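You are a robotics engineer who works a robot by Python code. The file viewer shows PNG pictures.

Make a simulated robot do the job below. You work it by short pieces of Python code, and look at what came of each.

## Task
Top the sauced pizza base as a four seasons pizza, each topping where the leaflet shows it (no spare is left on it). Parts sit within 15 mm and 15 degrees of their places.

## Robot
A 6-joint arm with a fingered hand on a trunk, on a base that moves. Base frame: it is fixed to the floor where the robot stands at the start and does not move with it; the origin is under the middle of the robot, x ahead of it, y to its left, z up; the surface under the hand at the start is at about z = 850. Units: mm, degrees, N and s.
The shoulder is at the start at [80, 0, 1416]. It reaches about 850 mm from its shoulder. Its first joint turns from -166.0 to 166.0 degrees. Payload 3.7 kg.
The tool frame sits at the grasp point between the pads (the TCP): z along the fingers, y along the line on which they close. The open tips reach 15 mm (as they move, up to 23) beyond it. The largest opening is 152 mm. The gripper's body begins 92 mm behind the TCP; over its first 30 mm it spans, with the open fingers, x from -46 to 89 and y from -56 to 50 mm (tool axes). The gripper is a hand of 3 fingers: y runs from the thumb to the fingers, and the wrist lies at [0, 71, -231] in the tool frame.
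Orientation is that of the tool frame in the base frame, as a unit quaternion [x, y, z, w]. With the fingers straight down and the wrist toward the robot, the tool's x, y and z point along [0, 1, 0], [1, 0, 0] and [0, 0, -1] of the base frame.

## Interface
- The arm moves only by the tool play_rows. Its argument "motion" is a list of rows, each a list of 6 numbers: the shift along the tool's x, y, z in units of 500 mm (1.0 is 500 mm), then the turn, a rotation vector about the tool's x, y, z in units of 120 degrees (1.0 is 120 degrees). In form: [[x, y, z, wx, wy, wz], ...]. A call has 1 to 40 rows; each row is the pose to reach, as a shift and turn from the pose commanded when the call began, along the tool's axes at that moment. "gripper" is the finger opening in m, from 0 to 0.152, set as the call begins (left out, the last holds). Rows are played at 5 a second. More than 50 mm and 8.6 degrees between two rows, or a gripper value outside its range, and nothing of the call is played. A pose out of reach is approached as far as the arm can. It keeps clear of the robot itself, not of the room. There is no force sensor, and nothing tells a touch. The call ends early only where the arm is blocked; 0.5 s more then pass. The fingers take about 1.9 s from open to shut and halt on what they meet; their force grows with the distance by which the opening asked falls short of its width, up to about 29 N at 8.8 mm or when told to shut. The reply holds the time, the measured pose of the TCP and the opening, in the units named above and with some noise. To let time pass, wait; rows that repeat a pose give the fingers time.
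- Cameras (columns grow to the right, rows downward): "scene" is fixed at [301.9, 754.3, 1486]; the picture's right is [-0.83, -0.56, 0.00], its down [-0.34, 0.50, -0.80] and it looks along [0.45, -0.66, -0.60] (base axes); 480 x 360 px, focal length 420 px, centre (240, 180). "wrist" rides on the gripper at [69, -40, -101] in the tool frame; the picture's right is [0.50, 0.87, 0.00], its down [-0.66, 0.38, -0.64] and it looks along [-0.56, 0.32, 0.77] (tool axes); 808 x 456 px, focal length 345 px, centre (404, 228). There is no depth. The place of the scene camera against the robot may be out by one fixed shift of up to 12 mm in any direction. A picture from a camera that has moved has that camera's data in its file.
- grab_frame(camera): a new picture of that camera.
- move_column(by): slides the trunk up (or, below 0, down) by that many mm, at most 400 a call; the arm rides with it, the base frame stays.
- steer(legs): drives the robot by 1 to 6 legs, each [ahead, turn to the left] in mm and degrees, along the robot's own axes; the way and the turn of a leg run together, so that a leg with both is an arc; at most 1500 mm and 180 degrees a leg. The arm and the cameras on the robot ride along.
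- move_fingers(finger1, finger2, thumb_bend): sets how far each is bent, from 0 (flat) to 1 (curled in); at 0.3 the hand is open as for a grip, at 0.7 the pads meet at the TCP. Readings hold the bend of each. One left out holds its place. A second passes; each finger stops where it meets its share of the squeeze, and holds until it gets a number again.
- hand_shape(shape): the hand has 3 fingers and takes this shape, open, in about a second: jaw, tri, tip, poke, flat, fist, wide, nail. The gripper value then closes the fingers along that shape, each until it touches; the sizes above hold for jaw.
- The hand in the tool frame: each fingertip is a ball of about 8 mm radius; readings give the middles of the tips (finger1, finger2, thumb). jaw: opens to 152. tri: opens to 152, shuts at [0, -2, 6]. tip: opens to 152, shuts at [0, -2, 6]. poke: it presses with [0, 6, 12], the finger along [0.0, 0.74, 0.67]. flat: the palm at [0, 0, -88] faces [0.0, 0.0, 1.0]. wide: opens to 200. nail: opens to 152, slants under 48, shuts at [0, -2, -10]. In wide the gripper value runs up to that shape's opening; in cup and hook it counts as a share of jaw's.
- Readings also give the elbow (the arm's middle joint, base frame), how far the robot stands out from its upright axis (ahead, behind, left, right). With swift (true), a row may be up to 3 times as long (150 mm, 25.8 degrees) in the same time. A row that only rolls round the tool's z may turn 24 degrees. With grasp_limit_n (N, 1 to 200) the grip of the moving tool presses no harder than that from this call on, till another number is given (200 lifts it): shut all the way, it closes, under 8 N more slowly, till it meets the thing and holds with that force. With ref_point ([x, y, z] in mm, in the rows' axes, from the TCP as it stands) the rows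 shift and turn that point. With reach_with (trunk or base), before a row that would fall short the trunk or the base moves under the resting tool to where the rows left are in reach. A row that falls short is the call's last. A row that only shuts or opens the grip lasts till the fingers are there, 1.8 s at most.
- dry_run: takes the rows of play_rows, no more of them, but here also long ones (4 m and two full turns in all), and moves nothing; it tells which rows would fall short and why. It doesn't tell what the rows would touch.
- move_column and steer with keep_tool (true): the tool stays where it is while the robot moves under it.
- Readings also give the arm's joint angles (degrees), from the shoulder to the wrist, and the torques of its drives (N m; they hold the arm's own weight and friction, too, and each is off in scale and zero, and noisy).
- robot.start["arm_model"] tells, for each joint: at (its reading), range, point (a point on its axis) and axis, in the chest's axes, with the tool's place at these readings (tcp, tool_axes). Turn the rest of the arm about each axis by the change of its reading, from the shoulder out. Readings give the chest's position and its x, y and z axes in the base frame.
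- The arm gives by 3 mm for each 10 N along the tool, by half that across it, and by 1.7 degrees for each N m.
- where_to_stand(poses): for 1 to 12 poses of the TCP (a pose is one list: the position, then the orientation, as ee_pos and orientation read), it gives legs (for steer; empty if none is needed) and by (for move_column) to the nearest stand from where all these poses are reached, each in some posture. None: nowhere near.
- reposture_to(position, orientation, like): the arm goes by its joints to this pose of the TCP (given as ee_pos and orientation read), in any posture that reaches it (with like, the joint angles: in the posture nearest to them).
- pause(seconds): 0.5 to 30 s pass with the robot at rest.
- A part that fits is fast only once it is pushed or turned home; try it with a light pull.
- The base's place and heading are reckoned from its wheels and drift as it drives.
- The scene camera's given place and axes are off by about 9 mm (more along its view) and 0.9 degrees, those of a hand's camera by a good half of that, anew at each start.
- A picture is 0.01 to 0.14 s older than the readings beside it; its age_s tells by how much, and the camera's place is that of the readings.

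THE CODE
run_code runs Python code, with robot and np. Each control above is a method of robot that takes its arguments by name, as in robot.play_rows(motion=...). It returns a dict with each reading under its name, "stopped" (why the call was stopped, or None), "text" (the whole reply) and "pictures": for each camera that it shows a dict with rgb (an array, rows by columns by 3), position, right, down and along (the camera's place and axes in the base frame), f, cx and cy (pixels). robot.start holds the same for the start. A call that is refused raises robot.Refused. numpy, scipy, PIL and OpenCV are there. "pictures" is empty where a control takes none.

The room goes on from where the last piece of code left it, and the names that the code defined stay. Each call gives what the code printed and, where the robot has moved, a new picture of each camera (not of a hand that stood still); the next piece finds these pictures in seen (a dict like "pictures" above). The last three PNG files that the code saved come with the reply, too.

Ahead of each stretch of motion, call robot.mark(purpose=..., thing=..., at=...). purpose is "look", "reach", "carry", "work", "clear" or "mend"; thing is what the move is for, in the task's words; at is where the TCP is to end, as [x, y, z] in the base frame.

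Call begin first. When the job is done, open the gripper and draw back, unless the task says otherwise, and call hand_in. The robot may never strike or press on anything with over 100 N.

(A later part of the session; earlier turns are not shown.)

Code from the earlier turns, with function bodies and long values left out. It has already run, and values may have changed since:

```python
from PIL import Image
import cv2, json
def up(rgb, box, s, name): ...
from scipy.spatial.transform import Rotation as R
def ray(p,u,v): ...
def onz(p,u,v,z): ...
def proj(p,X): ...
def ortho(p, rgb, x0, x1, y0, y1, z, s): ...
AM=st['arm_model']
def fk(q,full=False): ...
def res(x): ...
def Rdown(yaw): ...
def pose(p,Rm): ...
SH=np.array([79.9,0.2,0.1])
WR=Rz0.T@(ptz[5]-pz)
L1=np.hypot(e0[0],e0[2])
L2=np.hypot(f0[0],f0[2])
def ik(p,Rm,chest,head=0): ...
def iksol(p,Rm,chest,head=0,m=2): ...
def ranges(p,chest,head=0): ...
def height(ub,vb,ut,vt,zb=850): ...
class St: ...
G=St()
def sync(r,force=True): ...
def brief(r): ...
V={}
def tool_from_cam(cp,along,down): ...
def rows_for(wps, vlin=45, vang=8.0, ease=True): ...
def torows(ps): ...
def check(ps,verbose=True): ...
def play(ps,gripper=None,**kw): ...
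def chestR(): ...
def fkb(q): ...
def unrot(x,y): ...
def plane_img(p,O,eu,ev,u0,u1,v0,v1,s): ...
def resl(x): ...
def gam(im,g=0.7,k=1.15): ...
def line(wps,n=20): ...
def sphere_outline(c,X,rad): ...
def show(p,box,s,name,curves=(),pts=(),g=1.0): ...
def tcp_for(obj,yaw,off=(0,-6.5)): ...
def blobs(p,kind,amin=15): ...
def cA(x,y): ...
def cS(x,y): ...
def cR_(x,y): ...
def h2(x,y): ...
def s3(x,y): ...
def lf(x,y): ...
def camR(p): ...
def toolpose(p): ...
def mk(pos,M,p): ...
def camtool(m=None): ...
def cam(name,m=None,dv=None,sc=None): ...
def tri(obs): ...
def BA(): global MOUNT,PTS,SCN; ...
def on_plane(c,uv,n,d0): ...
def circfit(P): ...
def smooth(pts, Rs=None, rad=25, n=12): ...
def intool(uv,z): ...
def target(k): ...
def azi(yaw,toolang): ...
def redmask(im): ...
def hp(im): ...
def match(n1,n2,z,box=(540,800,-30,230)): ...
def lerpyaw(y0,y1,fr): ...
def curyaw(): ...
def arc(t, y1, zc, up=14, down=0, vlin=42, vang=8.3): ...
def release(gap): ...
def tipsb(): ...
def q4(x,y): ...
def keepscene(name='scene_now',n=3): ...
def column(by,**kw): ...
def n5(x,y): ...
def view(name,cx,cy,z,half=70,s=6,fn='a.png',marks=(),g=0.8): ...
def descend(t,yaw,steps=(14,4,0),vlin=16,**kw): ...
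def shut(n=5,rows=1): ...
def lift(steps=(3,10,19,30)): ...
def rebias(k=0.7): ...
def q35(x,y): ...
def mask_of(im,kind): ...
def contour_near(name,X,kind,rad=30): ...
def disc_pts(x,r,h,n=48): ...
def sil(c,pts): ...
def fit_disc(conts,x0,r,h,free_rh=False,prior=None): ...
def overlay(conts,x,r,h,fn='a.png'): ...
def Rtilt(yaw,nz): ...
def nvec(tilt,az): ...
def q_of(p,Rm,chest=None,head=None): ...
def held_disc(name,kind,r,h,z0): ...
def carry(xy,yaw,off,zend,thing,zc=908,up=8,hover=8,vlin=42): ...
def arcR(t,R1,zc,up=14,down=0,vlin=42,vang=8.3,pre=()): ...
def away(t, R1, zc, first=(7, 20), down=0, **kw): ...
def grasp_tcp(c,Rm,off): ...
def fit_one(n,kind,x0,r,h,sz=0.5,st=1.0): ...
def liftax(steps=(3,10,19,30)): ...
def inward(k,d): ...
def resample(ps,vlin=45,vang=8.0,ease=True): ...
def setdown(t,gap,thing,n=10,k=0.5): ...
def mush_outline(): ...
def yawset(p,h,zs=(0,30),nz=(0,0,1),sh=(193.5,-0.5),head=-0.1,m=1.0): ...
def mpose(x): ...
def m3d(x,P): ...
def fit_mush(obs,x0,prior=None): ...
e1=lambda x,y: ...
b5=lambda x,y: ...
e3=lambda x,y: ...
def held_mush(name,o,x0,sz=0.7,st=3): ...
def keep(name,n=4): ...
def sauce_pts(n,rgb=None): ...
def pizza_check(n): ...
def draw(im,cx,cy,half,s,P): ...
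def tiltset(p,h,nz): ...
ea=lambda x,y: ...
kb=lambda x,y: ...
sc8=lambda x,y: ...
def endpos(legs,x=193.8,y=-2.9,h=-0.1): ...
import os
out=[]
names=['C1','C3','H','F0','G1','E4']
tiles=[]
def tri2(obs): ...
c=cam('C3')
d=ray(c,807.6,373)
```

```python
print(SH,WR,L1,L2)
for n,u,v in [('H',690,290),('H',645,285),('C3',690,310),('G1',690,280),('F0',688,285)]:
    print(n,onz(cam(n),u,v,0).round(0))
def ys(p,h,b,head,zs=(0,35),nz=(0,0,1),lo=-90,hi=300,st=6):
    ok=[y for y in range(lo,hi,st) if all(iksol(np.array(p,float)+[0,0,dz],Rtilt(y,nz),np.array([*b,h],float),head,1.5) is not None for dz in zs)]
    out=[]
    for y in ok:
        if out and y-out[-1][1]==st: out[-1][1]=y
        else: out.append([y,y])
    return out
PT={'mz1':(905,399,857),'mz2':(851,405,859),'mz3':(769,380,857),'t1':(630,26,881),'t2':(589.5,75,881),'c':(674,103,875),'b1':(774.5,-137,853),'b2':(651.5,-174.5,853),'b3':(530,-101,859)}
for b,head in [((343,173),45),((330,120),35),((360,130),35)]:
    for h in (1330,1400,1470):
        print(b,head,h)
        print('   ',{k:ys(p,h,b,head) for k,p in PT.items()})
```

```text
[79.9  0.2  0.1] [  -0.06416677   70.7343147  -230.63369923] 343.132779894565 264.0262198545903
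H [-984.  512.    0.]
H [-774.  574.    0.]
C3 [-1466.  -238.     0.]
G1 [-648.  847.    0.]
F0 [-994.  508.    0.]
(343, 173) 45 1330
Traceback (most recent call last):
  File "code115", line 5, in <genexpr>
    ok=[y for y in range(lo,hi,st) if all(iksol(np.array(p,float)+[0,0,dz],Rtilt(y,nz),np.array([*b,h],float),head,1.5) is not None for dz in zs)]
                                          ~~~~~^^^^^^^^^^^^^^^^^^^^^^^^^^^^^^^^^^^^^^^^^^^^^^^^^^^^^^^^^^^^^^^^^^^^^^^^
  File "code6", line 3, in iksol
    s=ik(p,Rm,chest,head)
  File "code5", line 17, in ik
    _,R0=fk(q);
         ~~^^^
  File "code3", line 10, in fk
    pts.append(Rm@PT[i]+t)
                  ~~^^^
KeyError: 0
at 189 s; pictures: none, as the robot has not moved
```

```python
PLC=PT
PT=np.array(AM['point'])
print(q_of(G.mp,G.mR),G.r['joint angles'])
for b,head in [((343,173),45),((330,120),35),((360,130),35)]:
    for h in (1330,1400,1470):
        print(b,head,h)
        print('   ',{k:ys(p,h,b,head) for k,p in PLC.items()})
```

```text
[-25.0, 9.0, 91.0, -39.0, -115.0, -76.0] [-24.8, 9.0, 0.0, 92.1, -39.6, -115.3, -76.5]
(343, 173) 45 1330
    {'mz1': [[-90, -60], [96, 186], [210, 294]], 'mz2': [[-90, -60], [108, 192], [216, 294]], 'mz3': [[-90, -78], [126, 192], [216, 282]], 't1': [[78, 126], [150, 198]], 't2': [[90, 120], [162, 192]], 'c': [[96, 144], [168, 216]], 'b1': [[24, 126], [150, 246]], 'b2': [[24, 108], [132, 216]], 'b3': [[42, 96], [126, 186]]}
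(343, 173) 45 1400
    {'mz1': [[-90, -90], [126, 186], [210, 270]], 'mz2': [[-90, -42], [84, 192], [210, 294]], 'mz3': [[-90, -60], [102, 192], [216, 294]], 't1': [[60, 126], [150, 216]], 't2': [[66, 132], [150, 216]], 'c': [[72, 144], [168, 234]], 'b1': [[60, 126], [144, 216]], 'b2': [[0, 114], [132, 240]], 'b3': [[24, 102], [120, 204]]}
(343, 173) 45 1470
    {'mz1': [[174, 192], [210, 222]], 'mz2': [[-90, -84], [126, 192], [210, 276]], 'mz3': [[-90, -30], [72, 192], [210, 294]], 't1': [[42, 132], [150, 240]], 't2': [[48, 132], [150, 234]], 'c': [[54, 144], [162, 258]], 'b1': [[102, 126], [144, 168]], 'b2': [[48, 114], [132, 198]], 'b3': [[0, 102], [120, 228]]}
(330, 120) 35 1330
    {'mz1': [[-90, -78], [126, 192], [216, 282]], 'mz2': [[-90, -42], [96, 198], [222, 294]], 'mz3': [[-90, -66], [126, 198], [222, 294]], 't1': [[96, 138], [162, 204]], 't2': [[102, 102]], 'c': [[108, 156], [180, 228]], 'b1': [[42, 132], [156, 240]], 'b2': [[42, 114], [138, 210]], 'b3': [[54, 102], [132, 180]]}
(330, 120) 35 1400
    {'mz1': [[156, 192], [216, 252]], 'mz2': [[-90, -66], [120, 198], [216, 294]], 'mz3': [[-90, -48], [108, 198], [222, 294]], 't1': [[72, 138], [162, 228]], 't2': [[84, 144], [162, 228]], 'c': [[90, 156], [180, 246]], 'b1': [[30, 132], [150, 252]], 'b2': [[24, 114], [138, 234]], 'b3': [[30, 108], [126, 204]]}
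(330, 120) 35 1470
    {'mz1': [], 'mz2': [[162, 198], [216, 258]], 'mz3': [[-90, -30], [90, 198], [222, 294]], 't1': [[54, 138], [156, 246]], 't2': [[60, 144], [162, 246]], 'c': [[66, 156], [174, 264]], 'b1': [[72, 132], [150, 210]], 'b2': [[6, 120], [138, 246]], 'b3': [[12, 108], [126, 222]]}
(360, 130) 35 1330
    {'mz1': [[-90, -48], [96, 192], [216, 294]], 'mz2': [[-90, -54], [114, 198], [222, 294]], 'mz3': [[-90, -72], [132, 198], [222, 288]], 't1': [[90, 132], [156, 198]], 't2': [], 'c': [[108, 150], [174, 222]], 'b1': [[42, 126], [150, 234]], 'b2': [[42, 108], [138, 204]], 'b3': [[48, 96], [126, 174]]}
(360, 130) 35 1400
    {'mz1': [[-90, -78], [126, 192], [216, 282]], 'mz2': [[-90, -36], [90, 198], [216, 294]], 'mz3': [[-90, -54], [114, 198], [222, 294]], 't1': [[66, 132], [156, 222]], 't2': [[78, 138], [156, 222]], 'c': [[84, 156], [174, 240]], 'b1': [[12, 126], [150, 264]], 'b2': [[18, 114], [132, 228]], 'b3': [[24, 102], [120, 198]]}
(360, 130) 35 1470
    {'mz1': [[174, 198], [216, 234]], 'mz2': [[-90, -78], [132, 198], [216, 282]], 'mz3': [[-90, -18], [78, 204], [222, 294]], 't1': [[48, 132], [150, 240]], 't2': [[60, 138], [156, 240]], 'c': [[66, 156], [174, 258]], 'b1': [[54, 132], [150, 222]], 'b2': [[-6, 114], [132, 252]], 'b3': [[6, 102], [120, 216]]}
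at 189 s; pictures: none, as the robot has not moved
```

```python
def okp(p,yaw,h,sh,zs=(0,40),head=45,m=2):
    b=np.array(sh,float)-80*np.array([np.cos(np.radians(head)),np.sin(np.radians(head))])
    return all(iksol(np.array(p,float)+[0,0,dz],Rdown(yaw),np.array([*b,h],float),head,m) is not None for dz in zs)
for sx in (380,400,420,440):
  for sy in (200,230,260,290,320):
    sh=(sx,sy); res_=[]
    for h in range(1340,1481,10):
        if all(okp(PLC['mz1'],y,h,sh,(-3,40)) for y in (134,144)) and all(okp(PLC['mz2'],y,h,sh,(-3,35)) for y in (81,90)) and okp(PLC['mz3'],144,h,sh): res_.append(h)
    if res_:
        h=res_[len(res_)//2]; b=np.array(sh)-56.6
        print(sh,res_[0],res_[-1],{k:ys(PLC[k],h,b,45,zs=(0,30),lo=0,hi=160)[:1] for k in ('t1','t2','c')})
```

```text
(380, 230) 1360 1360 {'t1': [[72, 126]], 't2': [[78, 132]], 'c': [[84, 144]]}
(380, 260) 1370 1380 {'t1': [[60, 126]], 't2': [[66, 126]], 'c': [[72, 138]]}
(380, 290) 1370 1400 {'t1': [[48, 120]], 't2': [[54, 126]], 'c': [[66, 138]]}
(380, 320) 1370 1420 {'t1': [[42, 120]], 't2': [[48, 120]], 'c': [[54, 132]]}
(400, 230) 1390 1390 {'t1': [[60, 126]], 't2': [[66, 132]], 'c': [[78, 144]]}
(400, 260) 1390 1410 {'t1': [[54, 126]], 't2': [[60, 126]], 'c': [[66, 138]]}
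(400, 290) 1390 1430 {'t1': [[42, 120]], 't2': [[48, 120]], 'c': [[60, 132]]}
(400, 320) 1390 1440 {'t1': [[36, 120]], 't2': [[42, 120]], 'c': [[48, 132]]}
(420, 230) 1410 1420 {'t1': [[48, 126]], 't2': [[60, 126]], 'c': [[66, 144]]}
(420, 260) 1410 1440 {'t1': [[42, 120]], 't2': [[48, 120]], 'c': [[60, 138]]}
(420, 290) 1410 1450 {'t1': [[36, 120]], 't2': [[42, 120]], 'c': [[54, 132]]}
(420, 320) 1410 1470 {'t1': [[30, 114]], 't2': [[36, 114]], 'c': [[42, 132]]}
(440, 200) 1420 1420 {'t1': [[54, 126]], 't2': [[60, 132]], 'c': [[72, 150]]}
(440, 230) 1430 1440 {'t1': [[42, 126]], 't2': [[48, 126]], 'c': [[60, 144]]}
(440, 260) 1430 1460 {'t1': [[36, 120]], 't2': [[42, 120]], 'c': [[54, 138]]}
(440, 290) 1430 1480 {'t1': [[24, 114]], 't2': [[30, 114]], 'c': [[42, 132]]}
(440, 320) 1430 1480 {'t1': [[18, 114]], 't2': [[24, 114]], 'c': [[36, 126]]}
at 189 s; pictures: none, as the robot has not moved
```

```python
def rng(p,h,sh,zs=(0,25),head=30):
    ok=[y for y in range(-30,200,2) if okp(p,y,h,sh,zs,head,1.5)]
    out=[]
    for y in ok:
        if out and y-out[-1][1]==2: out[-1][1]=y
        else: out.append([y,y])
    return out[0] if out else None
PB={'b1':PLC['b1'],'b2':PLC['b2'],'b3':PLC['b3'],'t1':(630,26,885),'t2':(589.5,75,885),'c':(674,103,880)}
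for sh,hs in [((420,290),(1350,1430)),((274,-3),(1400,1440,1475)),((230,-3),(1400,1440,1475)),((250,60),(1400,1440,1475)),((300,130),(1400,1440,1475))]:
    for h in hs:
        print(sh,h,{k:rng(p,h,sh) for k,p in PB.items()})
```

```text
(420, 290) 1350 {'b1': [52, 122], 'b2': [10, 108], 'b3': [16, 96], 't1': [56, 118], 't2': [62, 118], 'c': [72, 134]}
(420, 290) 1430 {'b1': [96, 124], 'b2': [48, 110], 'b3': [-10, 98], 't1': [34, 120], 't2': [40, 120], 'c': [50, 136]}
(274, -3) 1400 {'b1': [80, 158], 'b2': [48, 148], 'b3': [72, 152], 't1': [96, 176], 't2': [110, 184], 'c': [96, 186]}
(274, -3) 1440 {'b1': [102, 158], 'b2': [28, 148], 'b3': [60, 152], 't1': [86, 176], 't2': [98, 186], 'c': [82, 186]}
(274, -3) 1475 {'b1': [128, 158], 'b2': [26, 148], 'b3': [48, 152], 't1': [74, 178], 't2': [88, 186], 'c': [-30, -30]}
(230, -3) 1400 {'b1': [118, 158], 'b2': [34, 150], 'b3': [72, 154], 't1': [90, 174], 't2': [102, 184], 'c': [84, 184]}
(230, -3) 1440 {'b1': [158, 160], 'b2': [42, 150], 'b3': [60, 154], 't1': [76, 176], 't2': [92, 184], 'c': [58, 186]}
(230, -3) 1475 {'b1': None, 'b2': [66, 150], 'b3': [46, 154], 't1': [60, 176], 't2': [78, 184], 'c': [84, 186]}
(250, 60) 1400 {'b1': [110, 152], 'b2': [16, 142], 'b3': [58, 142], 't1': [84, 166], 't2': [96, 174], 'c': [84, 176]}
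(250, 60) 1440 {'b1': [148, 154], 'b2': [42, 142], 'b3': [46, 142], 't1': [72, 166], 't2': [86, 174], 'c': [70, 178]}
(250, 60) 1475 {'b1': None, 'b2': [66, 142], 'b3': [34, 144], 't1': [58, 168], 't2': [74, 174], 'c': [-30, -30]}
(300, 130) 1400 {'b1': [88, 144], 'b2': [4, 130], 'b3': [44, 126], 't1': [76, 154], 't2': [88, 160], 'c': [84, 166]}
(300, 130) 1440 {'b1': [112, 144], 'b2': [32, 132], 'b3': [32, 128], 't1': [64, 154], 't2': [76, 162], 'c': [72, 168]}
(300, 130) 1475 {'b1': None, 'b2': [56, 132], 'b3': [18, 128], 't1': [52, 154], 't2': [66, 162], 'c': [58, 168]}
at 189 s; pictures: none, as the robot has not moved
```

```python
def qs(p,Rm,h,sh,head=42):
    b=np.array(sh,float)-80*np.array([np.cos(np.radians(head)),np.sin(np.radians(head))])
    return q_of(np.array(p,float),Rm,[*b,h],head)
for sh in [(420,290),(410,320),(420,330),(400,300)]:
    print(sh)
    for h in (1380,1400,1430,1478):
        print('  ',h,'b1@96',qs(PB['b1'],Rdown(96),h,sh),'t1@-21',qs(PB['t1'],Rdown(-21),h,sh),'c@-21',qs(PB['c'],Rdown(-21),h,sh))
    az=np.degrees(np.arctan2(26-sh[1],630-sh[0]))
    for tilt in (5,10,15):
        print('   tilt',tilt,[ (h,qs(PB['t1'],Rtilt(-21,nvec(tilt,az+180)),h,sh)[4]) for h in (1400,1430,1478)])
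```

```text
(420, 290)
   1380 b1@96 [88.0, 38.0, 49.0, -28.0, -57.0, -132.0] t1@-21 [88.0, 18.0, 90.0, -27.0, -142.0, -42.0] c@-21 [76.0, 16.0, 93.0, -15.0, -147.0, -22.0]
   1400 b1@96 [88.0, 40.0, 41.0, -31.0, -52.0, -129.0] t1@-21 [88.0, 18.0, 86.0, -24.0, -139.0, -39.0] c@-21 [76.0, 15.0, 89.0, -13.0, -143.0, -20.0]
   1430 b1@96 [88.0, 47.0, 18.0, -39.0, -39.0, -117.0] t1@-21 [88.0, 18.0, 80.0, -22.0, -133.0, -35.0] c@-21 [76.0, 15.0, 83.0, -12.0, -137.0, -18.0]
   1478 b1@96 None t1@-21 [88.0, 18.0, 68.0, -19.0, -123.0, -30.0] c@-21 [76.0, 15.0, 72.0, -10.0, -126.0, -16.0]
   tilt 5 [(1400, -137.0), (1430, -131.0), (1478, -121.0)]
   tilt 10 [(1400, -134.0), (1430, -128.0), (1478, -118.0)]
   tilt 15 [(1400, -131.0), (1430, -125.0), (1478, -115.0)]
(410, 320)
   1380 b1@96 [89.0, 50.0, 25.0, -33.0, -46.0, -126.0] t1@-21 [90.0, 23.0, 82.0, -26.0, -139.0, -42.0] c@-21 [78.0, 20.0, 86.0, -17.0, -144.0, -25.0]
   1400 b1@96 None t1@-21 [90.0, 23.0, 78.0, -24.0, -135.0, -39.0] c@-21 [78.0, 19.0, 83.0, -15.0, -140.0, -24.0]
   1430 b1@96 None t1@-21 [90.0, 23.0, 72.0, -22.0, -129.0, -36.0] c@-21 [78.0, 19.0, 76.0, -13.0, -134.0, -21.0]
   1478 b1@96 None t1@-21 [90.0, 24.0, 59.0, -19.0, -118.0, -31.0] c@-21 [78.0, 21.0, 64.0, -12.0, -123.0, -18.0]
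   tilt 5 [(1400, -134.0), (1430, -128.0), (1478, -117.0)]
   tilt 10 [(1400, -131.0), (1430, -125.0), (1478, -115.0)]
   tilt 15 [(1400, -128.0), (1430, -122.0), (1478, -113.0)]
(420, 330)
   1380 b1@96 [91.0, 51.0, 23.0, -32.0, -44.0, -127.0] t1@-21 [92.0, 23.0, 82.0, -28.0, -138.0, -44.0] c@-21 [80.0, 19.0, 87.0, -19.0, -144.0, -29.0]
   1400 b1@96 None t1@-21 [92.0, 23.0, 78.0, -26.0, -134.0, -42.0] c@-21 [80.0, 19.0, 83.0, -17.0, -140.0, -27.0]
   1430 b1@96 None t1@-21 [92.0, 23.0, 71.0, -23.0, -128.0, -38.0] c@-21 [80.0, 19.0, 77.0, -15.0, -134.0, -24.0]
   1478 b1@96 None t1@-21 [92.0, 25.0, 58.0, -21.0, -118.0, -33.0] c@-21 [80.0, 20.0, 65.0, -13.0, -123.0, -20.0]
   tilt 5 [(1400, -133.0), (1430, -127.0), (1478, -117.0)]
   tilt 10 [(1400, -130.0), (1430, -125.0), (1478, -115.0)]
   tilt 15 [(1400, -127.0), (1430, -122.0), (1478, -112.0)]
(400, 300)
   1380 b1@96 [87.0, 46.0, 34.0, -32.0, -51.0, -127.0] t1@-21 [87.0, 22.0, 84.0, -25.0, -141.0, -39.0] c@-21 [75.0, 19.0, 87.0, -14.0, -145.0, -21.0]
   1400 b1@96 None t1@-21 [87.0, 22.0, 80.0, -23.0, -137.0, -36.0] c@-21 [75.0, 19.0, 84.0, -12.0, -141.0, -19.0]
   1430 b1@96 None t1@-21 [87.0, 21.0, 74.0, -20.0, -131.0, -33.0] c@-21 [75.0, 19.0, 77.0, -11.0, -135.0, -17.0]
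   1478 b1@96 None t1@-21 [87.0, 23.0, 61.0, -18.0, -120.0, -28.0] c@-21 [75.0, 20.0, 65.0, -9.0, -124.0, -15.0]
   tilt 5 [(1400, -135.0), (1430, -129.0), (1478, -119.0)]
   tilt 10 [(1400, -133.0), (1430, -127.0), (1478, -117.0)]
   tilt 15 [(1400, -130.0), (1430, -124.0), (1478, -114.0)]
at 189 s; pictures: none, as the robot has not moved
```

```python
for sy in (-60,-30,0,30,60,100,150):
    row=[]
    for sx in (200,225,250,275,300):
        sh=(sx,sy)
        hm=[h for h in range(1300,1481,5) if okp(PB['b1'],156,h,sh,(-1,20),0,1.0)]
        j={}
        for k in ('t1','t2','c'):
            q=qs(PB[k],Rdown(39),1478,sh,0); j[k]=None if q is None else int(q[4])
        row.append(f"{sx}: h<={hm[-1] if hm else None} {j['t1']},{j['t2']},{j['c']}")
    print(sy,' | '.join(row))
```

```text
-60 200: h<=1405 None,-108,None | 225: h<=1440 -108,-116,None | 250: h<=1475 -115,-121,None | 275: h<=1480 -120,-124,None | 300: h<=1480 -123,-127,-108
-30 200: h<=1400 None,-112,None | 225: h<=1435 -110,-118,None | 250: h<=1470 -116,-122,None | 275: h<=1480 -120,-125,None | 300: h<=1480 -123,-127,-112
0 200: h<=1390 None,-113,None | 225: h<=1430 -110,-119,None | 250: h<=1460 -116,-122,None | 275: h<=1480 -119,-125,-106 | 300: h<=1480 -122,-127,-114
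30 200: h<=1380 -97,-114,None | 225: h<=1420 -110,-118,None | 250: h<=1450 -115,-122,None | 275: h<=1480 -118,-124,-109 | 300: h<=None -121,-126,-115
60 200: h<=None -98,-114,None | 225: h<=None -109,-118,None | 250: h<=None -114,-121,None | 275: h<=None -117,-123,-110 | 300: h<=None -119,-125,-116
100 200: h<=None -96,-112,None | 225: h<=None -106,-116,None | 250: h<=None -111,-119,-99 | 275: h<=None -114,-121,-110 | 300: h<=None -116,-123,-115
150 200: h<=None None,-109,None | 225: h<=None -102,-113,None | 250: h<=None -107,-115,-99 | 275: h<=1415 -110,-117,-108 | 300: h<=1445 -112,-119,-112
at 189 s; pictures: none, as the robot has not moved
```

```python
legs=[[50,66],[250,-24]]
print(endpos(legs))
W=np.array([750,262,965.])
for h in (1467,1430):
  x,y,hd=193.8,-2.9,-0.1
  for i,(d,a) in enumerate(legs):
    for s in np.linspace(0,1,6):
        e=endpos(legs[:i]+[[d*s,a*s+1e-5]])
        cr=np.array(e[:2])+R.from_euler('z',e[2],degrees=True).as_matrix()[:2,:2]@np.array([-65,-125])
        print(h,e,q_of(W,Rdown(138),[e[0],e[1],h],e[2]),'col',cr.round(0),'leg dist',round(np.hypot(e[0]-478,e[1]+180)))
ps=arc(W,138,950,up=0); print(len(ps),check(ps))
for p,Rm in ps: print(p.round(0),q_of(p,Rm))
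```

```text
(380, 223, 41.9)
1467 (194, -3, np.float64(-0.1)) [-37.0, 46.0, 39.0, -40.0, -79.0, -96.0] col [ 129. -128.] leg dist 335
1467 (204, -2, np.float64(13.1)) [-22.0, 40.0, 50.0, -39.0, -82.0, -100.0] col [ 169. -138.] leg dist 327
1467 (213, 2, np.float64(26.3)) [-7.0, 36.0, 57.0, -39.0, -84.0, -104.0] col [ 210. -139.] leg dist 321
1467 (221, 7, np.float64(39.5)) [8.0, 34.0, 61.0, -38.0, -84.0, -107.0] col [ 250. -131.] leg dist 318
1467 (228, 14, np.float64(52.7)) [24.0, 33.0, 63.0, -38.0, -83.0, -109.0] col [ 288. -113.] leg dist 316
1467 (233, 23, np.float64(65.9)) [40.0, 34.0, 63.0, -37.0, -81.0, -111.0] col [321. -87.] leg dist 318
1467 (233, 23, np.float64(65.9)) [40.0, 34.0, 63.0, -37.0, -81.0, -111.0] col [321. -87.] leg dist 318
1467 (256, 68, np.float64(61.1)) [38.0, 25.0, 78.0, -36.0, -85.0, -117.0] col [334. -49.] leg dist 333
1467 (282, 110, np.float64(56.3)) [37.0, 17.0, 90.0, -35.0, -86.0, -123.0] col [350. -13.] leg dist 350
1467 (311, 151, np.float64(51.5)) [36.0, 10.0, 101.0, -33.0, -87.0, -127.0] col [368.  22.] leg dist 371
1467 (344, 188, np.float64(46.7)) [35.0, 3.0, 110.0, -31.0, -87.0, -132.0] col [390.  55.] leg dist 392
1467 (380, 223, np.float64(41.9)) [35.0, -5.0, 118.0, -29.0, -85.0, -136.0] col [415.  87.] leg dist 415
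1430 (194, -3, np.float64(-0.1)) [-37.0, 44.0, 51.0, -39.0, -86.0, -102.0] col [ 129. -128.] leg dist 335
1430 (204, -2, np.float64(13.1)) [-22.0, 40.0, 59.0, -39.0, -89.0, -106.0] col [ 169. -138.] leg dist 327
1430 (213, 2, np.float64(26.3)) [-7.0, 36.0, 65.0, -38.0, -90.0, -109.0] col [ 210. -139.] leg dist 321
1430 (221, 7, np.float64(39.5)) [8.0, 35.0, 69.0, -38.0, -90.0, -111.0] col [ 250. -131.] leg dist 318
1430 (228, 14, np.float64(52.7)) [24.0, 34.0, 71.0, -37.0, -89.0, -114.0] col [ 288. -113.] leg dist 316
1430 (233, 23, np.float64(65.9)) [40.0, 34.0, 70.0, -37.0, -87.0, -116.0] col [321. -87.] leg dist 318
1430 (233, 23, np.float64(65.9)) [40.0, 34.0, 70.0, -37.0, -87.0, -116.0] col [321. -87.] leg dist 318
1430 (256, 68, np.float64(61.1)) [38.0, 26.0, 84.0, -36.0, -91.0, -122.0] col [334. -49.] leg dist 333
1430 (282, 110, np.float64(56.3)) [37.0, 19.0, 96.0, -34.0, -93.0, -127.0] col [350. -13.] leg dist 350
1430 (311, 151, np.float64(51.5)) [36.0, 12.0, 107.0, -33.0, -94.0, -132.0] col [368.  22.] leg dist 371
1430 (344, 188, np.float64(46.7)) [35.0, 5.0, 116.0, -31.0, -94.0, -136.0] col [390.  55.] leg dist 392
1430 (380, 223, np.float64(41.9)) [35.0, -3.0, 124.0, -29.0, -93.0, -140.0] col [415.  87.] leg dist 415
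row 0 [597.  83. 932.] BAD [ -26.   10.    0.   93.  -41. -115.  -81.]
9 1
[597.  83. 932.] [-26.0, 10.0, 93.0, -41.0, -115.0, -81.0]
[619. 108. 945.] [-28.0, 14.0, 91.0, -41.0, -112.0, -86.0]
[643. 137. 952.] [-31.0, 19.0, 85.0, -41.0, -109.0, -89.0]
[668. 166. 957.] [-32.0, 24.0, 77.0, -41.0, -105.0, -90.0]
[693. 196. 961.] [-34.0, 30.0, 68.0, -40.0, -99.0, -92.0]
[719. 225. 963.] [-35.0, 37.0, 57.0, -40.0, -92.0, -92.0]
[741. 252. 965.] [-36.0, 43.0, 44.0, -40.0, -83.0, -94.0]
[748. 260. 965.] [-36.0, 45.0, 40.0, -40.0, -80.0, -95.0]
[750. 262. 965.] [-36.0, 46.0, 39.0, -40.0, -79.0, -96.0]
at 189 s; pictures: none, as the robot has not moved
```

```python
c=cam('scene_now')
im=gam(V['scene_now']['rgb'],0.5,1.0)[200:360,300:480]
Image.fromarray(im).resize((1440,1280),Image.LANCZOS).save('a.png')
im=gam(V['scene']['rgb'],0.5,1.0)[200:360,300:480]
Image.fromarray(im).resize((1440,1280),Image.LANCZOS).save('b.png')
```

```text
at 189 s; pictures: a.png, b.png
```

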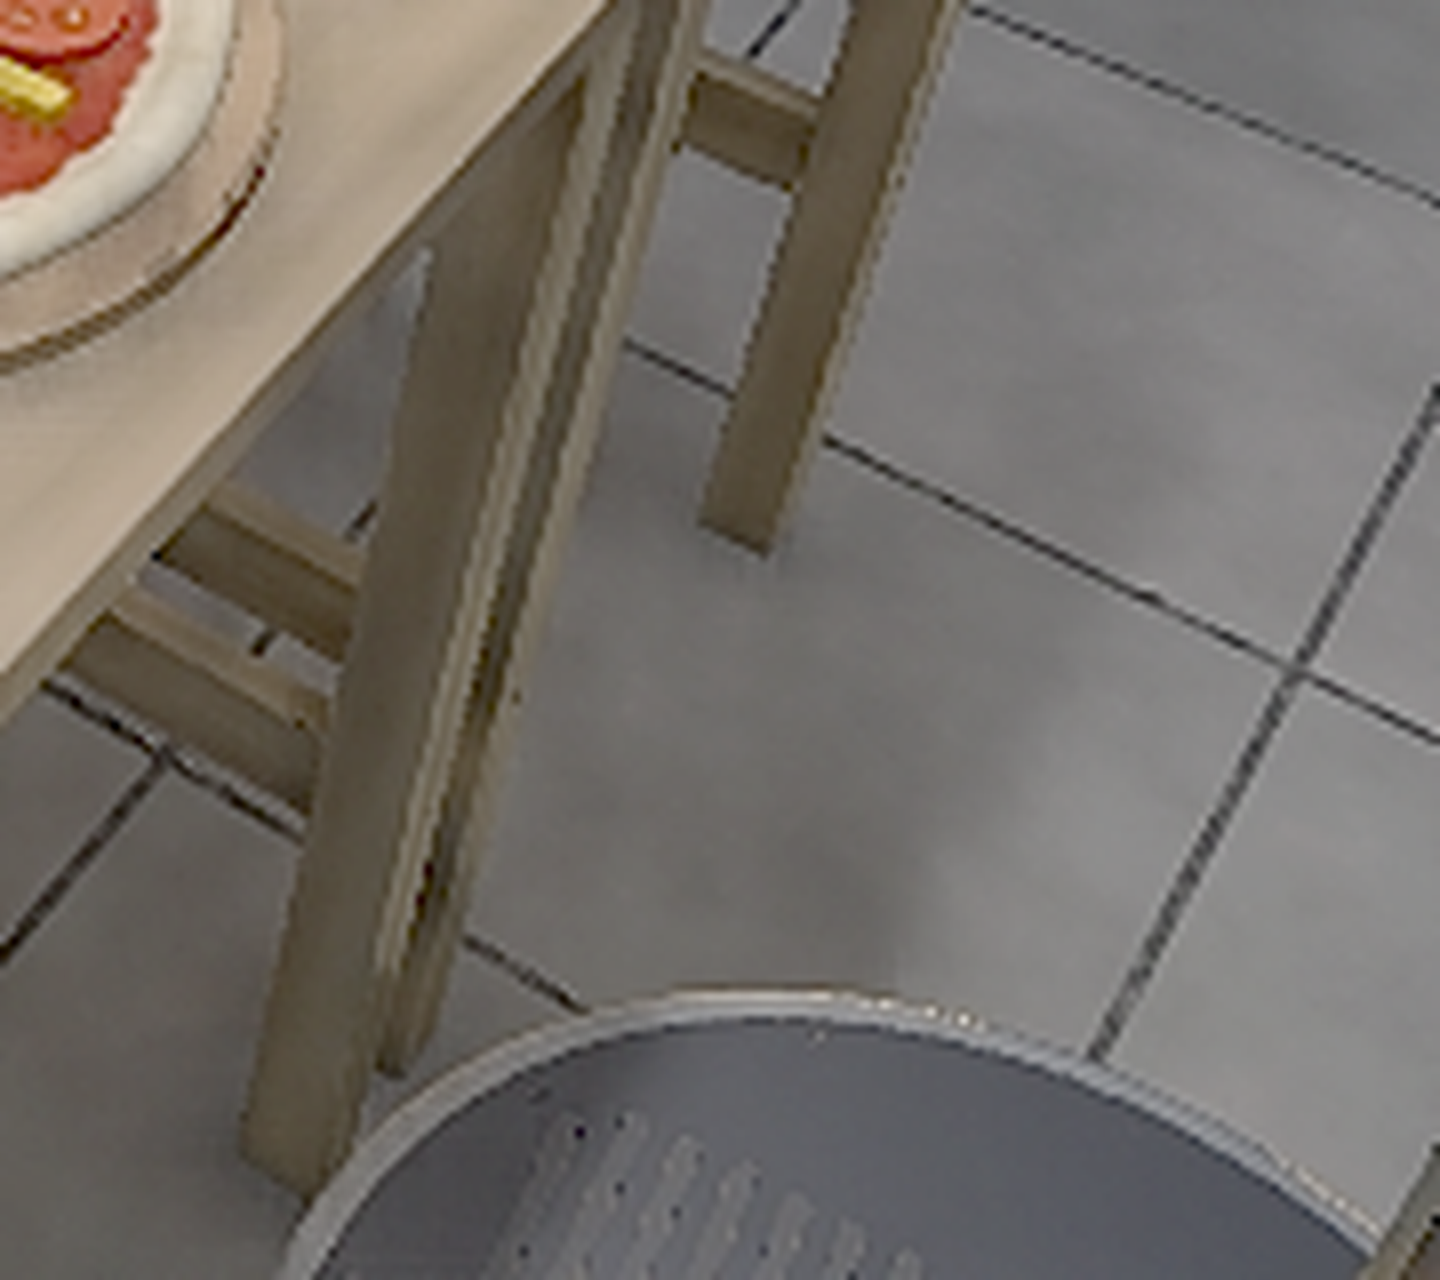

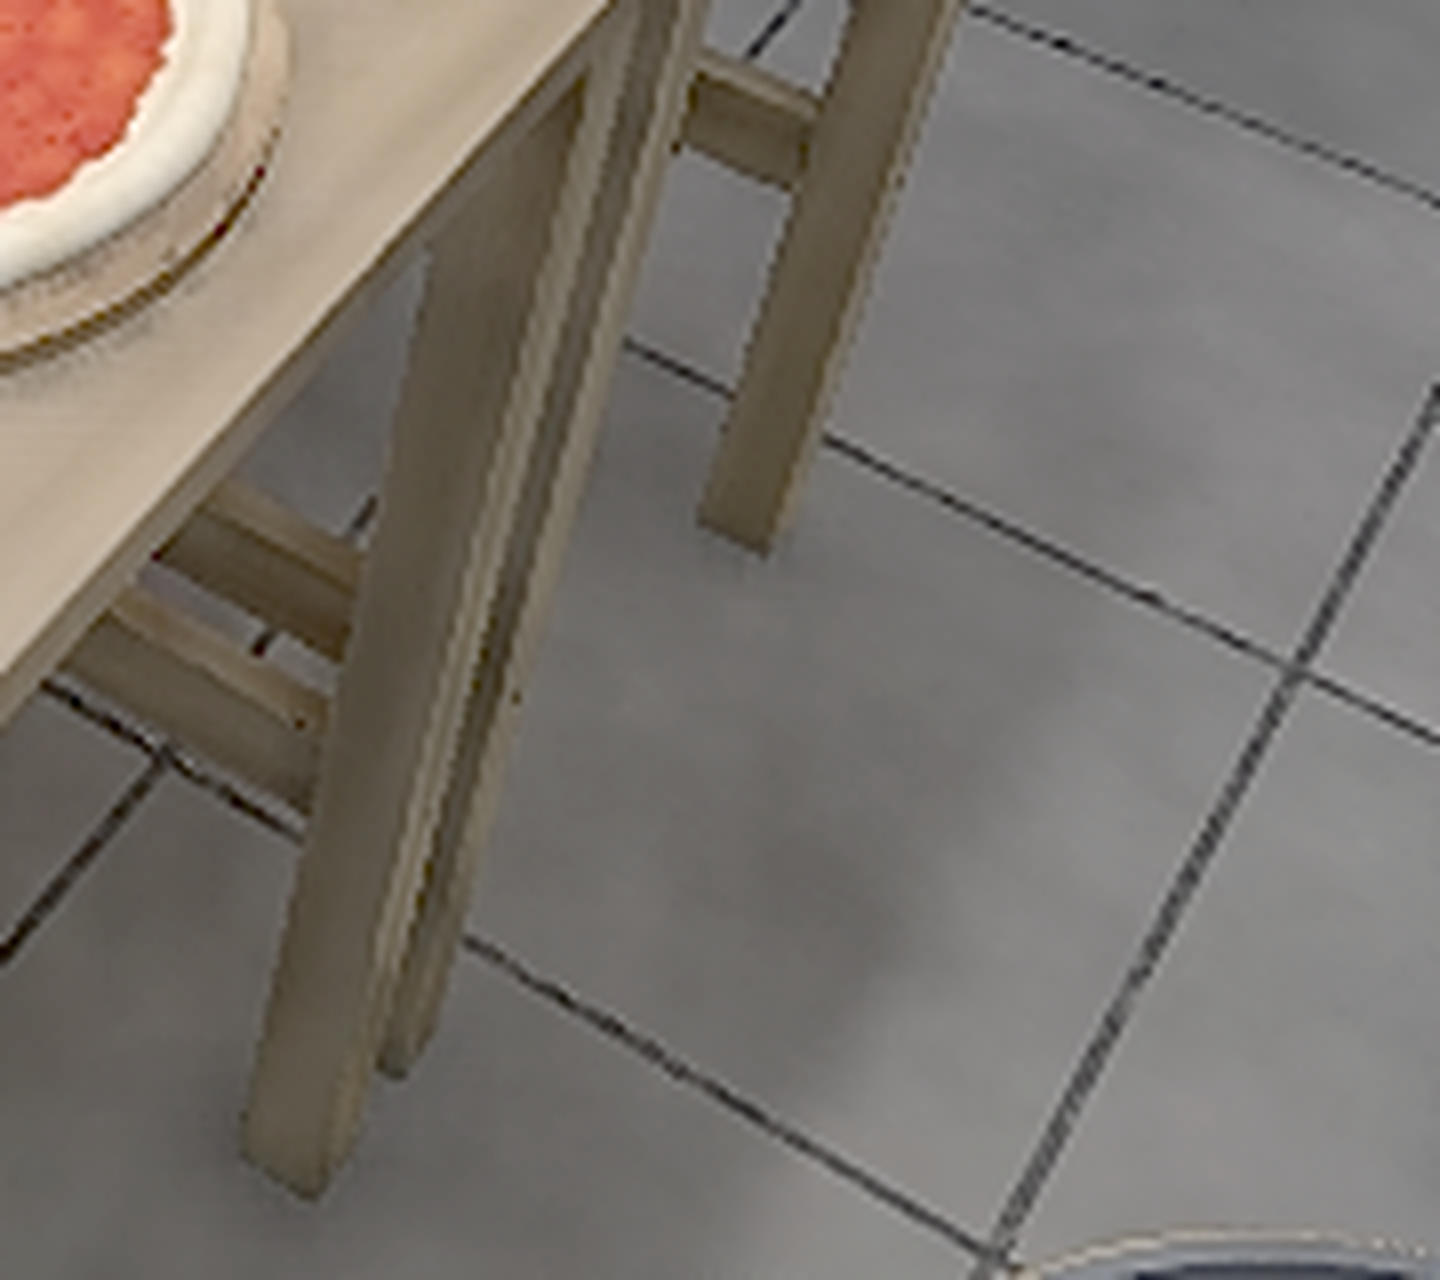

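```python
f=lambda u,v,z: onz(c,300+u/8,200+v/8,z)
for u,v in [(240,1155),(316,1203),(350,1160)]: print(f(u,v,0).round(0))
pts=[(280,1275),(360,1140),(470,1060),(590,1010),(770,985),(950,1008),(1100,1060),(1280,1155),(1385,1235)]
for z in (200,250,300,350,400):
    P=np.array([f(u,v,z) for u,v in pts]); d=P[:,:2]-[194,-3]
    print(z,np.hypot(d[:,0],d[:,1]).round(0),np.degrees(np.arctan2(d[:,1],d[:,0])).round(0))
```

```text
[ 527. -186.    0.]
[ 486. -183.    0.]
[ 482. -213.    0.]
200 [268. 279. 283. 289. 297. 301. 302. 303. 301.] [  -3.  -19.  -32.  -45.  -61.  -76.  -87. -101. -110.]
250 [261. 264. 261. 261. 262. 262. 261. 261. 260.] [   3.  -12.  -26.  -40.  -57.  -73.  -86. -102. -111.]
300 [259. 253. 243. 235. 228. 223. 220. 219. 219.] [  10.   -5.  -19.  -33.  -52.  -70.  -84. -102. -113.]
350 [260. 246. 228. 214. 198. 186. 179. 178. 178.] [  17.    2.  -11.  -25.  -45.  -65.  -82. -103. -116.]
400 [265. 243. 219. 197. 170. 150. 139. 136. 139.] [  24.   10.   -2.  -16.  -36.  -58.  -78. -104. -120.]
at 189 s; pictures: none, as the robot has not moved
```

```python
legs=[[0,59],[316,-14]]
e=endpos(legs); print(e)
for k,y in (('mz1',138),('mz2',84),('mz3',144),('t1',90),('t2',90),('c',90)):
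    print(k,q_of(np.array(PLC[k],float),Rdown(y),[e[0],e[1],1467],e[2]),q_of(np.array(PLC[k],float)+[0,0,45],Rdown(y),[e[0],e[1],1467],e[2]))
sync(G.r,True); G.R=Rdown(88.3)
W=np.array([752,264,950.])
ps=resample(line([(W,Rdown(138))]),42,8.3); print(check(ps))
d=robot.dry_run(motion=torows(ps)); print(d['text'])
robot.mark(purpose='reach',thing='mozzarella slice',at=W.tolist())
r=play(ps,gripper=50)
keep('M1'); keepscene('scene_pre')
```

```text
(388, 245, 44.9)
mz1 [25.0, 27.0, 51.0, -40.0, -62.0, -104.0] [25.0, 24.0, 65.0, -37.0, -72.0, -112.0]
mz2 [22.0, 31.0, 44.0, -34.0, -96.0, -58.0] [22.0, 28.0, 60.0, -36.0, -106.0, -66.0]
mz3 [21.0, -1.0, 90.0, -36.0, -71.0, -113.0] [21.0, -1.0, 100.0, -35.0, -79.0, -119.0]
t1 [93.0, -4.0, 99.0, -28.0, -66.0, -133.0] [93.0, -3.0, 108.0, -27.0, -75.0, -138.0]
t2 [92.0, -14.0, 108.0, -29.0, -66.0, -132.0] [92.0, -14.0, 118.0, -27.0, -74.0, -137.0]
c [74.0, -6.0, 100.0, -36.0, -75.0, -115.0] [74.0, -6.0, 109.0, -34.0, -83.0, -121.0]
0
every row is in reach
fingertips at the last pose, as now bent (base frame): [[720.0, 249.0, 959.0], [760.0, 294.0, 959.0], [779.0, 236.0, 959.0]]
t 191.4 stopped None pos [753.8, 257.2, 953.5] yaw 137.6 z [ 0.003 -0.003 -1.   ] gap 50.2 bend [0.61, 0.61, 0.48] 
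   tips [[28.8, 17.2, -8.4], [-29.5, 17.4, -7.7], [-0.7, -32.9, -8.5]] q [-35.8, 47.1, 0.0, 33.7, -40.8, -75.4, -93.1] chest [192.7, -1.8, 1467.1]
   err [ 1.8 -6.8  3.5] 0.4 deg
Traceback (most recent call last):
  File "code125", line 11, in <module>
    keep('M1'); keepscene('scene_pre')
    ~~~~^^^^^^
  File "code78", line 4, in keep
    p=_keep0(name,n); cam(name); return p
  File "code9", line 9, in keep
    W.append(p); V[name]=p; return p
    ^^^^^^^^
AttributeError: 'numpy.ndarray' object has no attribute 'append'
at 191 s; pictures: scene, wrist
```

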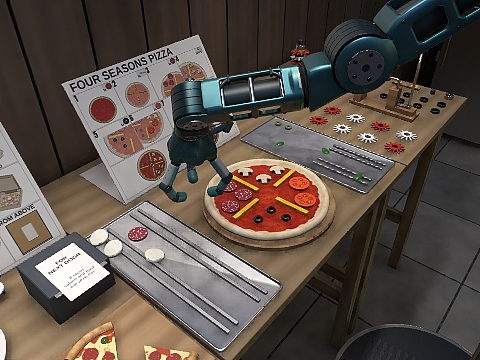

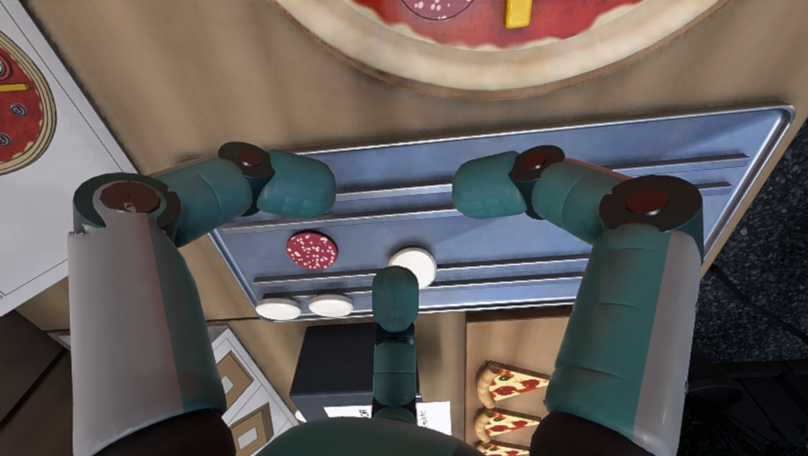

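```python
WP=W.copy(); W=[]
keep('M1',6); keepscene('scene_pre')
im=gam(V['M1']['rgb'],0.35,1.0)[100:456,600:808]
im=np.ascontiguousarray(cv2.resize(im,None,fx=3,fy=3,interpolation=cv2.INTER_CUBIC))
c_=cam('M1')
for z,col in ((0,(255,0,255)),(250,(0,255,255))):
    a_=np.radians(np.arange(0,360,3)); P_=np.stack([388+310*np.cos(a_),245+310*np.sin(a_),np.full_like(a_,z)],1)
    ok=((P_-c_['position'])@c_['along'])>50
    for u,v in proj(c_,P_[ok]): cv2.circle(im,(int((u-600)*3),int((v-100)*3)),2,col,-1)
Image.fromarray(im).save('a.png')
for u,v in [(730,400),(745,390),(760,380),(720,280),(790,340),(800,370)]: print(u,v,onz(c_,u,v,0).round(0))
```

```text
730 400 [-901. 2951.    0.]
745 390 [-941. 2813.    0.]
760 380 [-979. 2686.    0.]
720 280 [-410. 1628.    0.]
790 340 [-947. 2230.    0.]
800 370 [-1158.  2598.     0.]
at 191 s; pictures: a.png
```

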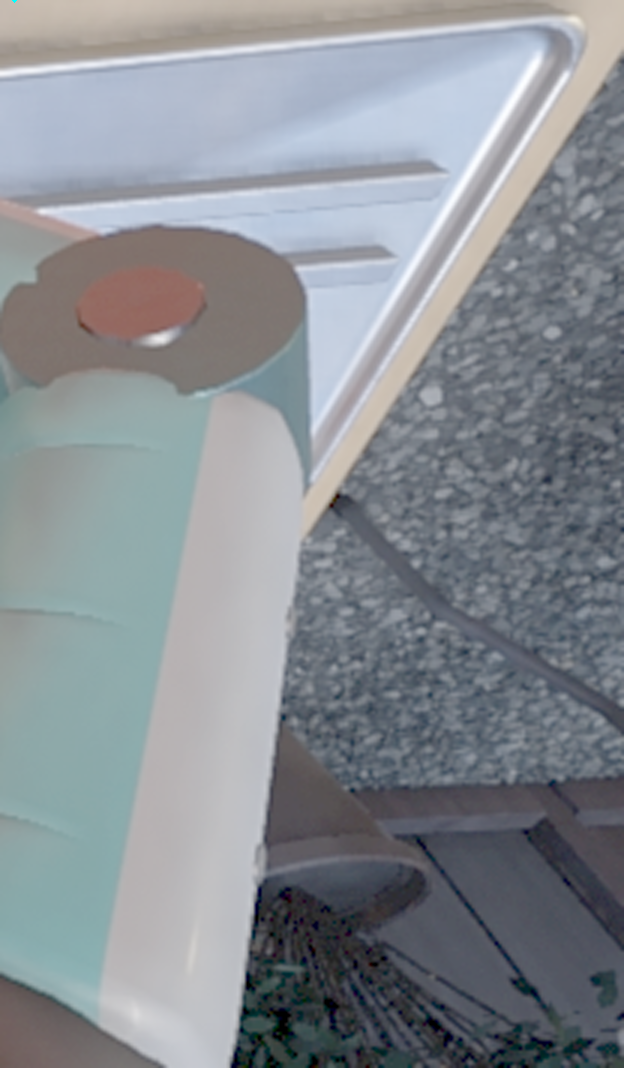

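```python
im=gam(ortho(cam('scene_pre'),V['scene_pre']['rgb'],400,1300,-350,800,850,1.2),0.7,1.0); im=np.ascontiguousarray(im)
for xx in range(400,1300,100): cv2.putText(im,str(xx),(2,int((1300-xx)*1.2)),0,0.5,(255,255,0),1)
for yy in range(-300,800,100): cv2.putText(im,str(yy),(int((800-yy)*1.2)-12,14),0,0.5,(255,255,0),1)
Image.fromarray(im).save('a.png')
Image.fromarray(gam(V['M1']['rgb'],0.6,1.0)).resize((1616,912),Image.LANCZOS).save('b.png')
for u,v in [(45,331),(70,331),(205,322),(240,320)]: print(onz(cam('M1'),u,v,850).round(0))
```

```text
[1177.  409.  850.]
[1151.  414.  850.]
[998. 429. 850.]
[961. 433. 850.]
at 191 s; pictures: a.png, b.png
```

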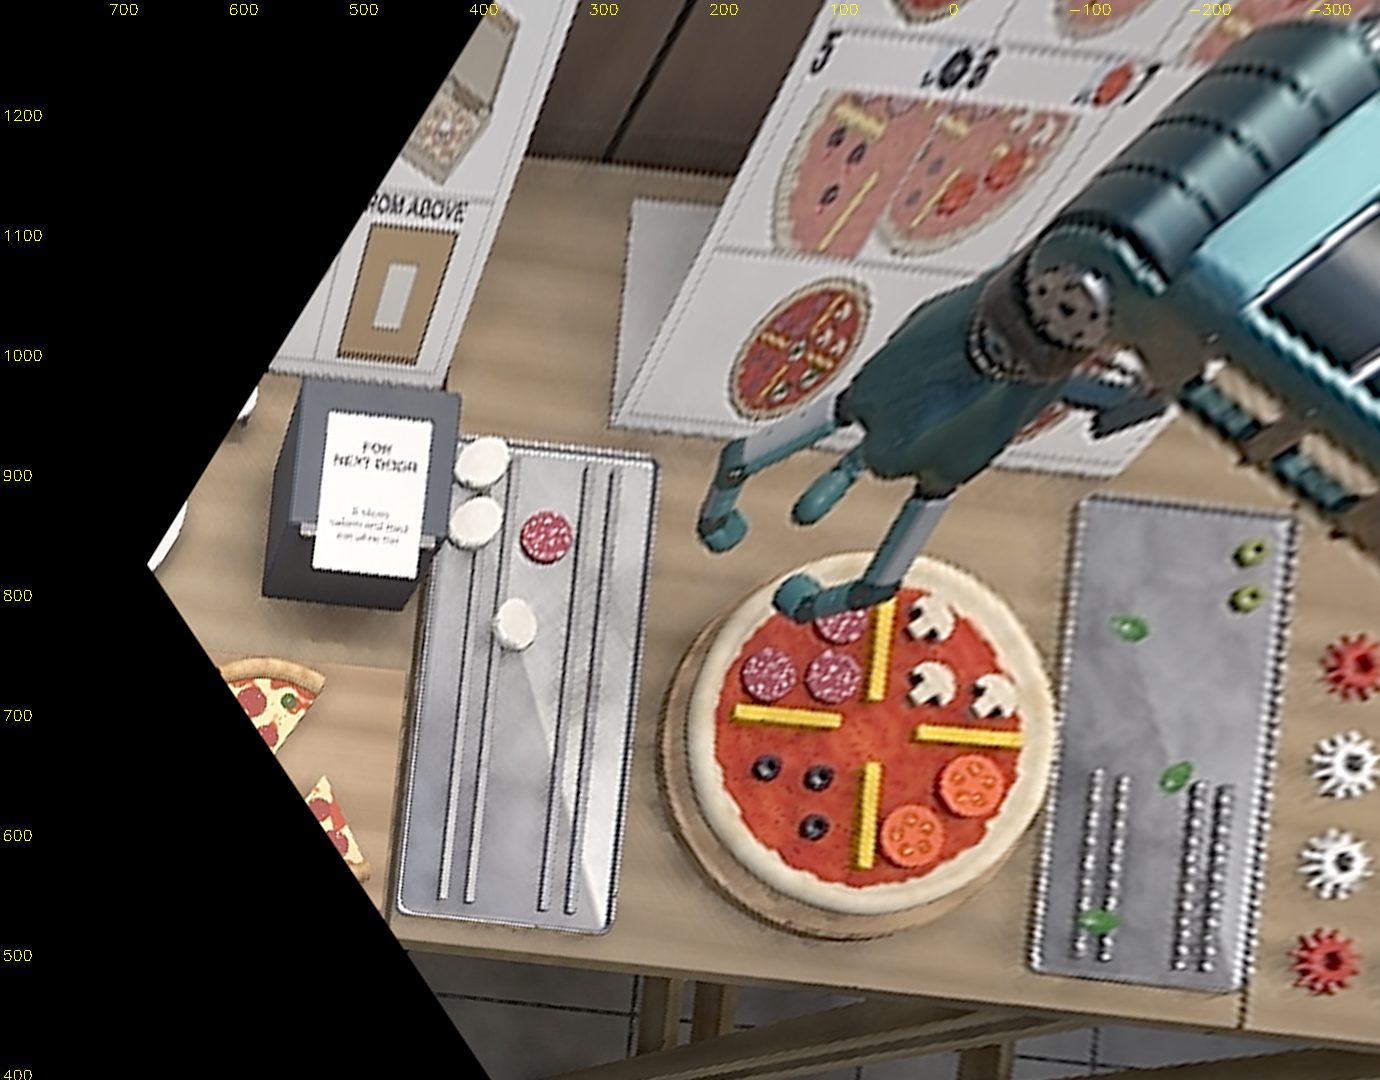

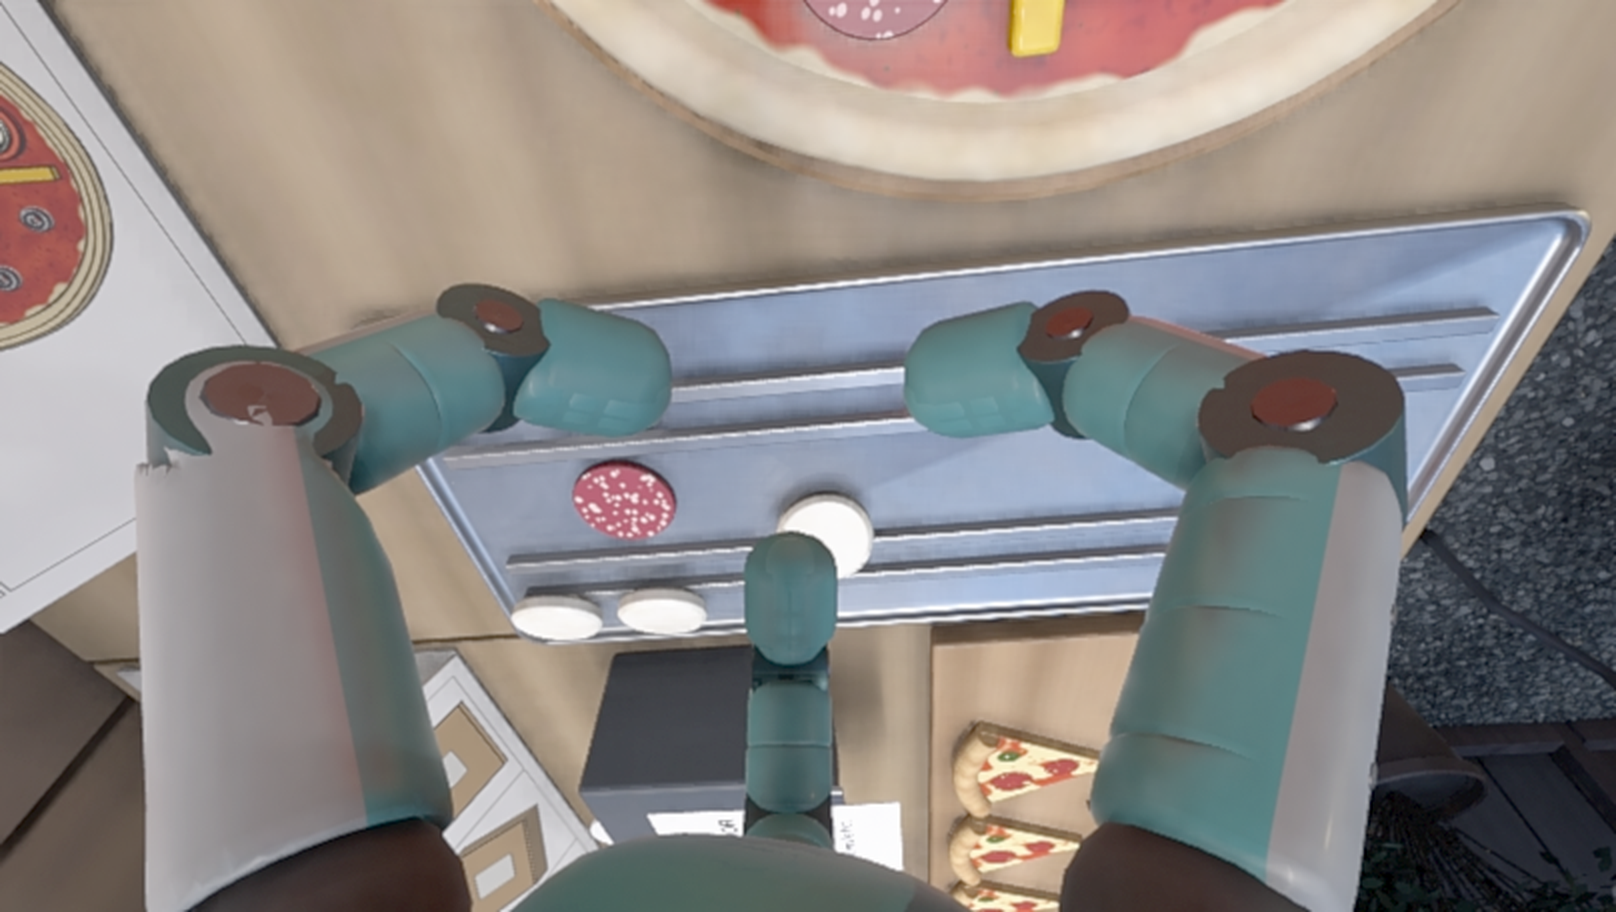

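```python
legs=[[0,52],[240,0]]
e=endpos(legs); print(e,'left leg',np.hypot(e[0]-546,e[1]-402))
for k,y_ in (('mz1',138),('mz2',84),('mz3',144),('t1',90),('t2',90),('c',90)):
    print(k,q_of(np.array(PLC[k],float),Rdown(y_),[e[0],e[1],1392],e[2]),q_of(np.array(PLC[k],float)+[0,0,40],Rdown(y_),[e[0],e[1],1392],e[2]))
robot.mark(purpose='reach',thing='mozzarella slice',at=G.mp.round(0).tolist())
r=robot.steer(legs=legs,keep_tool=True); print(r['text']); sync(r,True)
```

```text
(342, 186, 51.9) left leg 297.1060416753587
mz1 [29.0, 40.0, 43.0, -39.0, -69.0, -105.0] [29.0, 38.0, 56.0, -37.0, -77.0, -112.0]
mz2 [26.0, 47.0, 30.0, -33.0, -99.0, -57.0] [26.0, 43.0, 47.0, -35.0, -110.0, -64.0]
mz3 [24.0, 11.0, 91.0, -36.0, -84.0, -118.0] [24.0, 12.0, 99.0, -35.0, -91.0, -123.0]
t1 [84.0, -1.0, 113.0, -33.0, -87.0, -128.0] [84.0, 1.0, 119.0, -33.0, -95.0, -133.0]
t2 [79.0, -11.0, 122.0, -35.0, -90.0, -124.0] [79.0, -9.0, 130.0, -35.0, -98.0, -129.0]
c [67.0, -0.0, 110.0, -39.0, -96.0, -114.0] [67.0, 2.0, 117.0, -40.0, -103.0, -119.0]
time: 204.0
ee_pos: [759.8, 241.2, 952.6]
orientation: [-0.392, 0.92, 0.0, 0.001]
finger_gap: 50.2
shape: nail
bend: [0.61, 0.61, 0.48]
fingertips: [[28.8, 17.2, -8.4], [-29.5, 17.4, -7.7], [-0.7, -32.9, -8.5]]
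joint angles: [41.6, 3.7, 0.0, 106.1, -30.8, -83.7, -131.4]
joint torques: [-0.74, 4.74, -0.41, 4.76, -0.5, 0.62, 0.23]
elbow: [449.7, 250.6, 1125.6]
trunk travel left (down, up): [-827.0, 13.0]
robot x, y, heading: [346.5, 179.8, 50.4]
stands out: [391.0, 268.0, 304.0, 363.0]
chest position: [346.9, 181.5, 1466.2]
chest axes: [[0.6391, 0.7692, -0.0007], [-0.7692, 0.6391, 0.0], [0.0005, 0.0005, 1.0]]
at 204 s; pictures: scene, wrist
```

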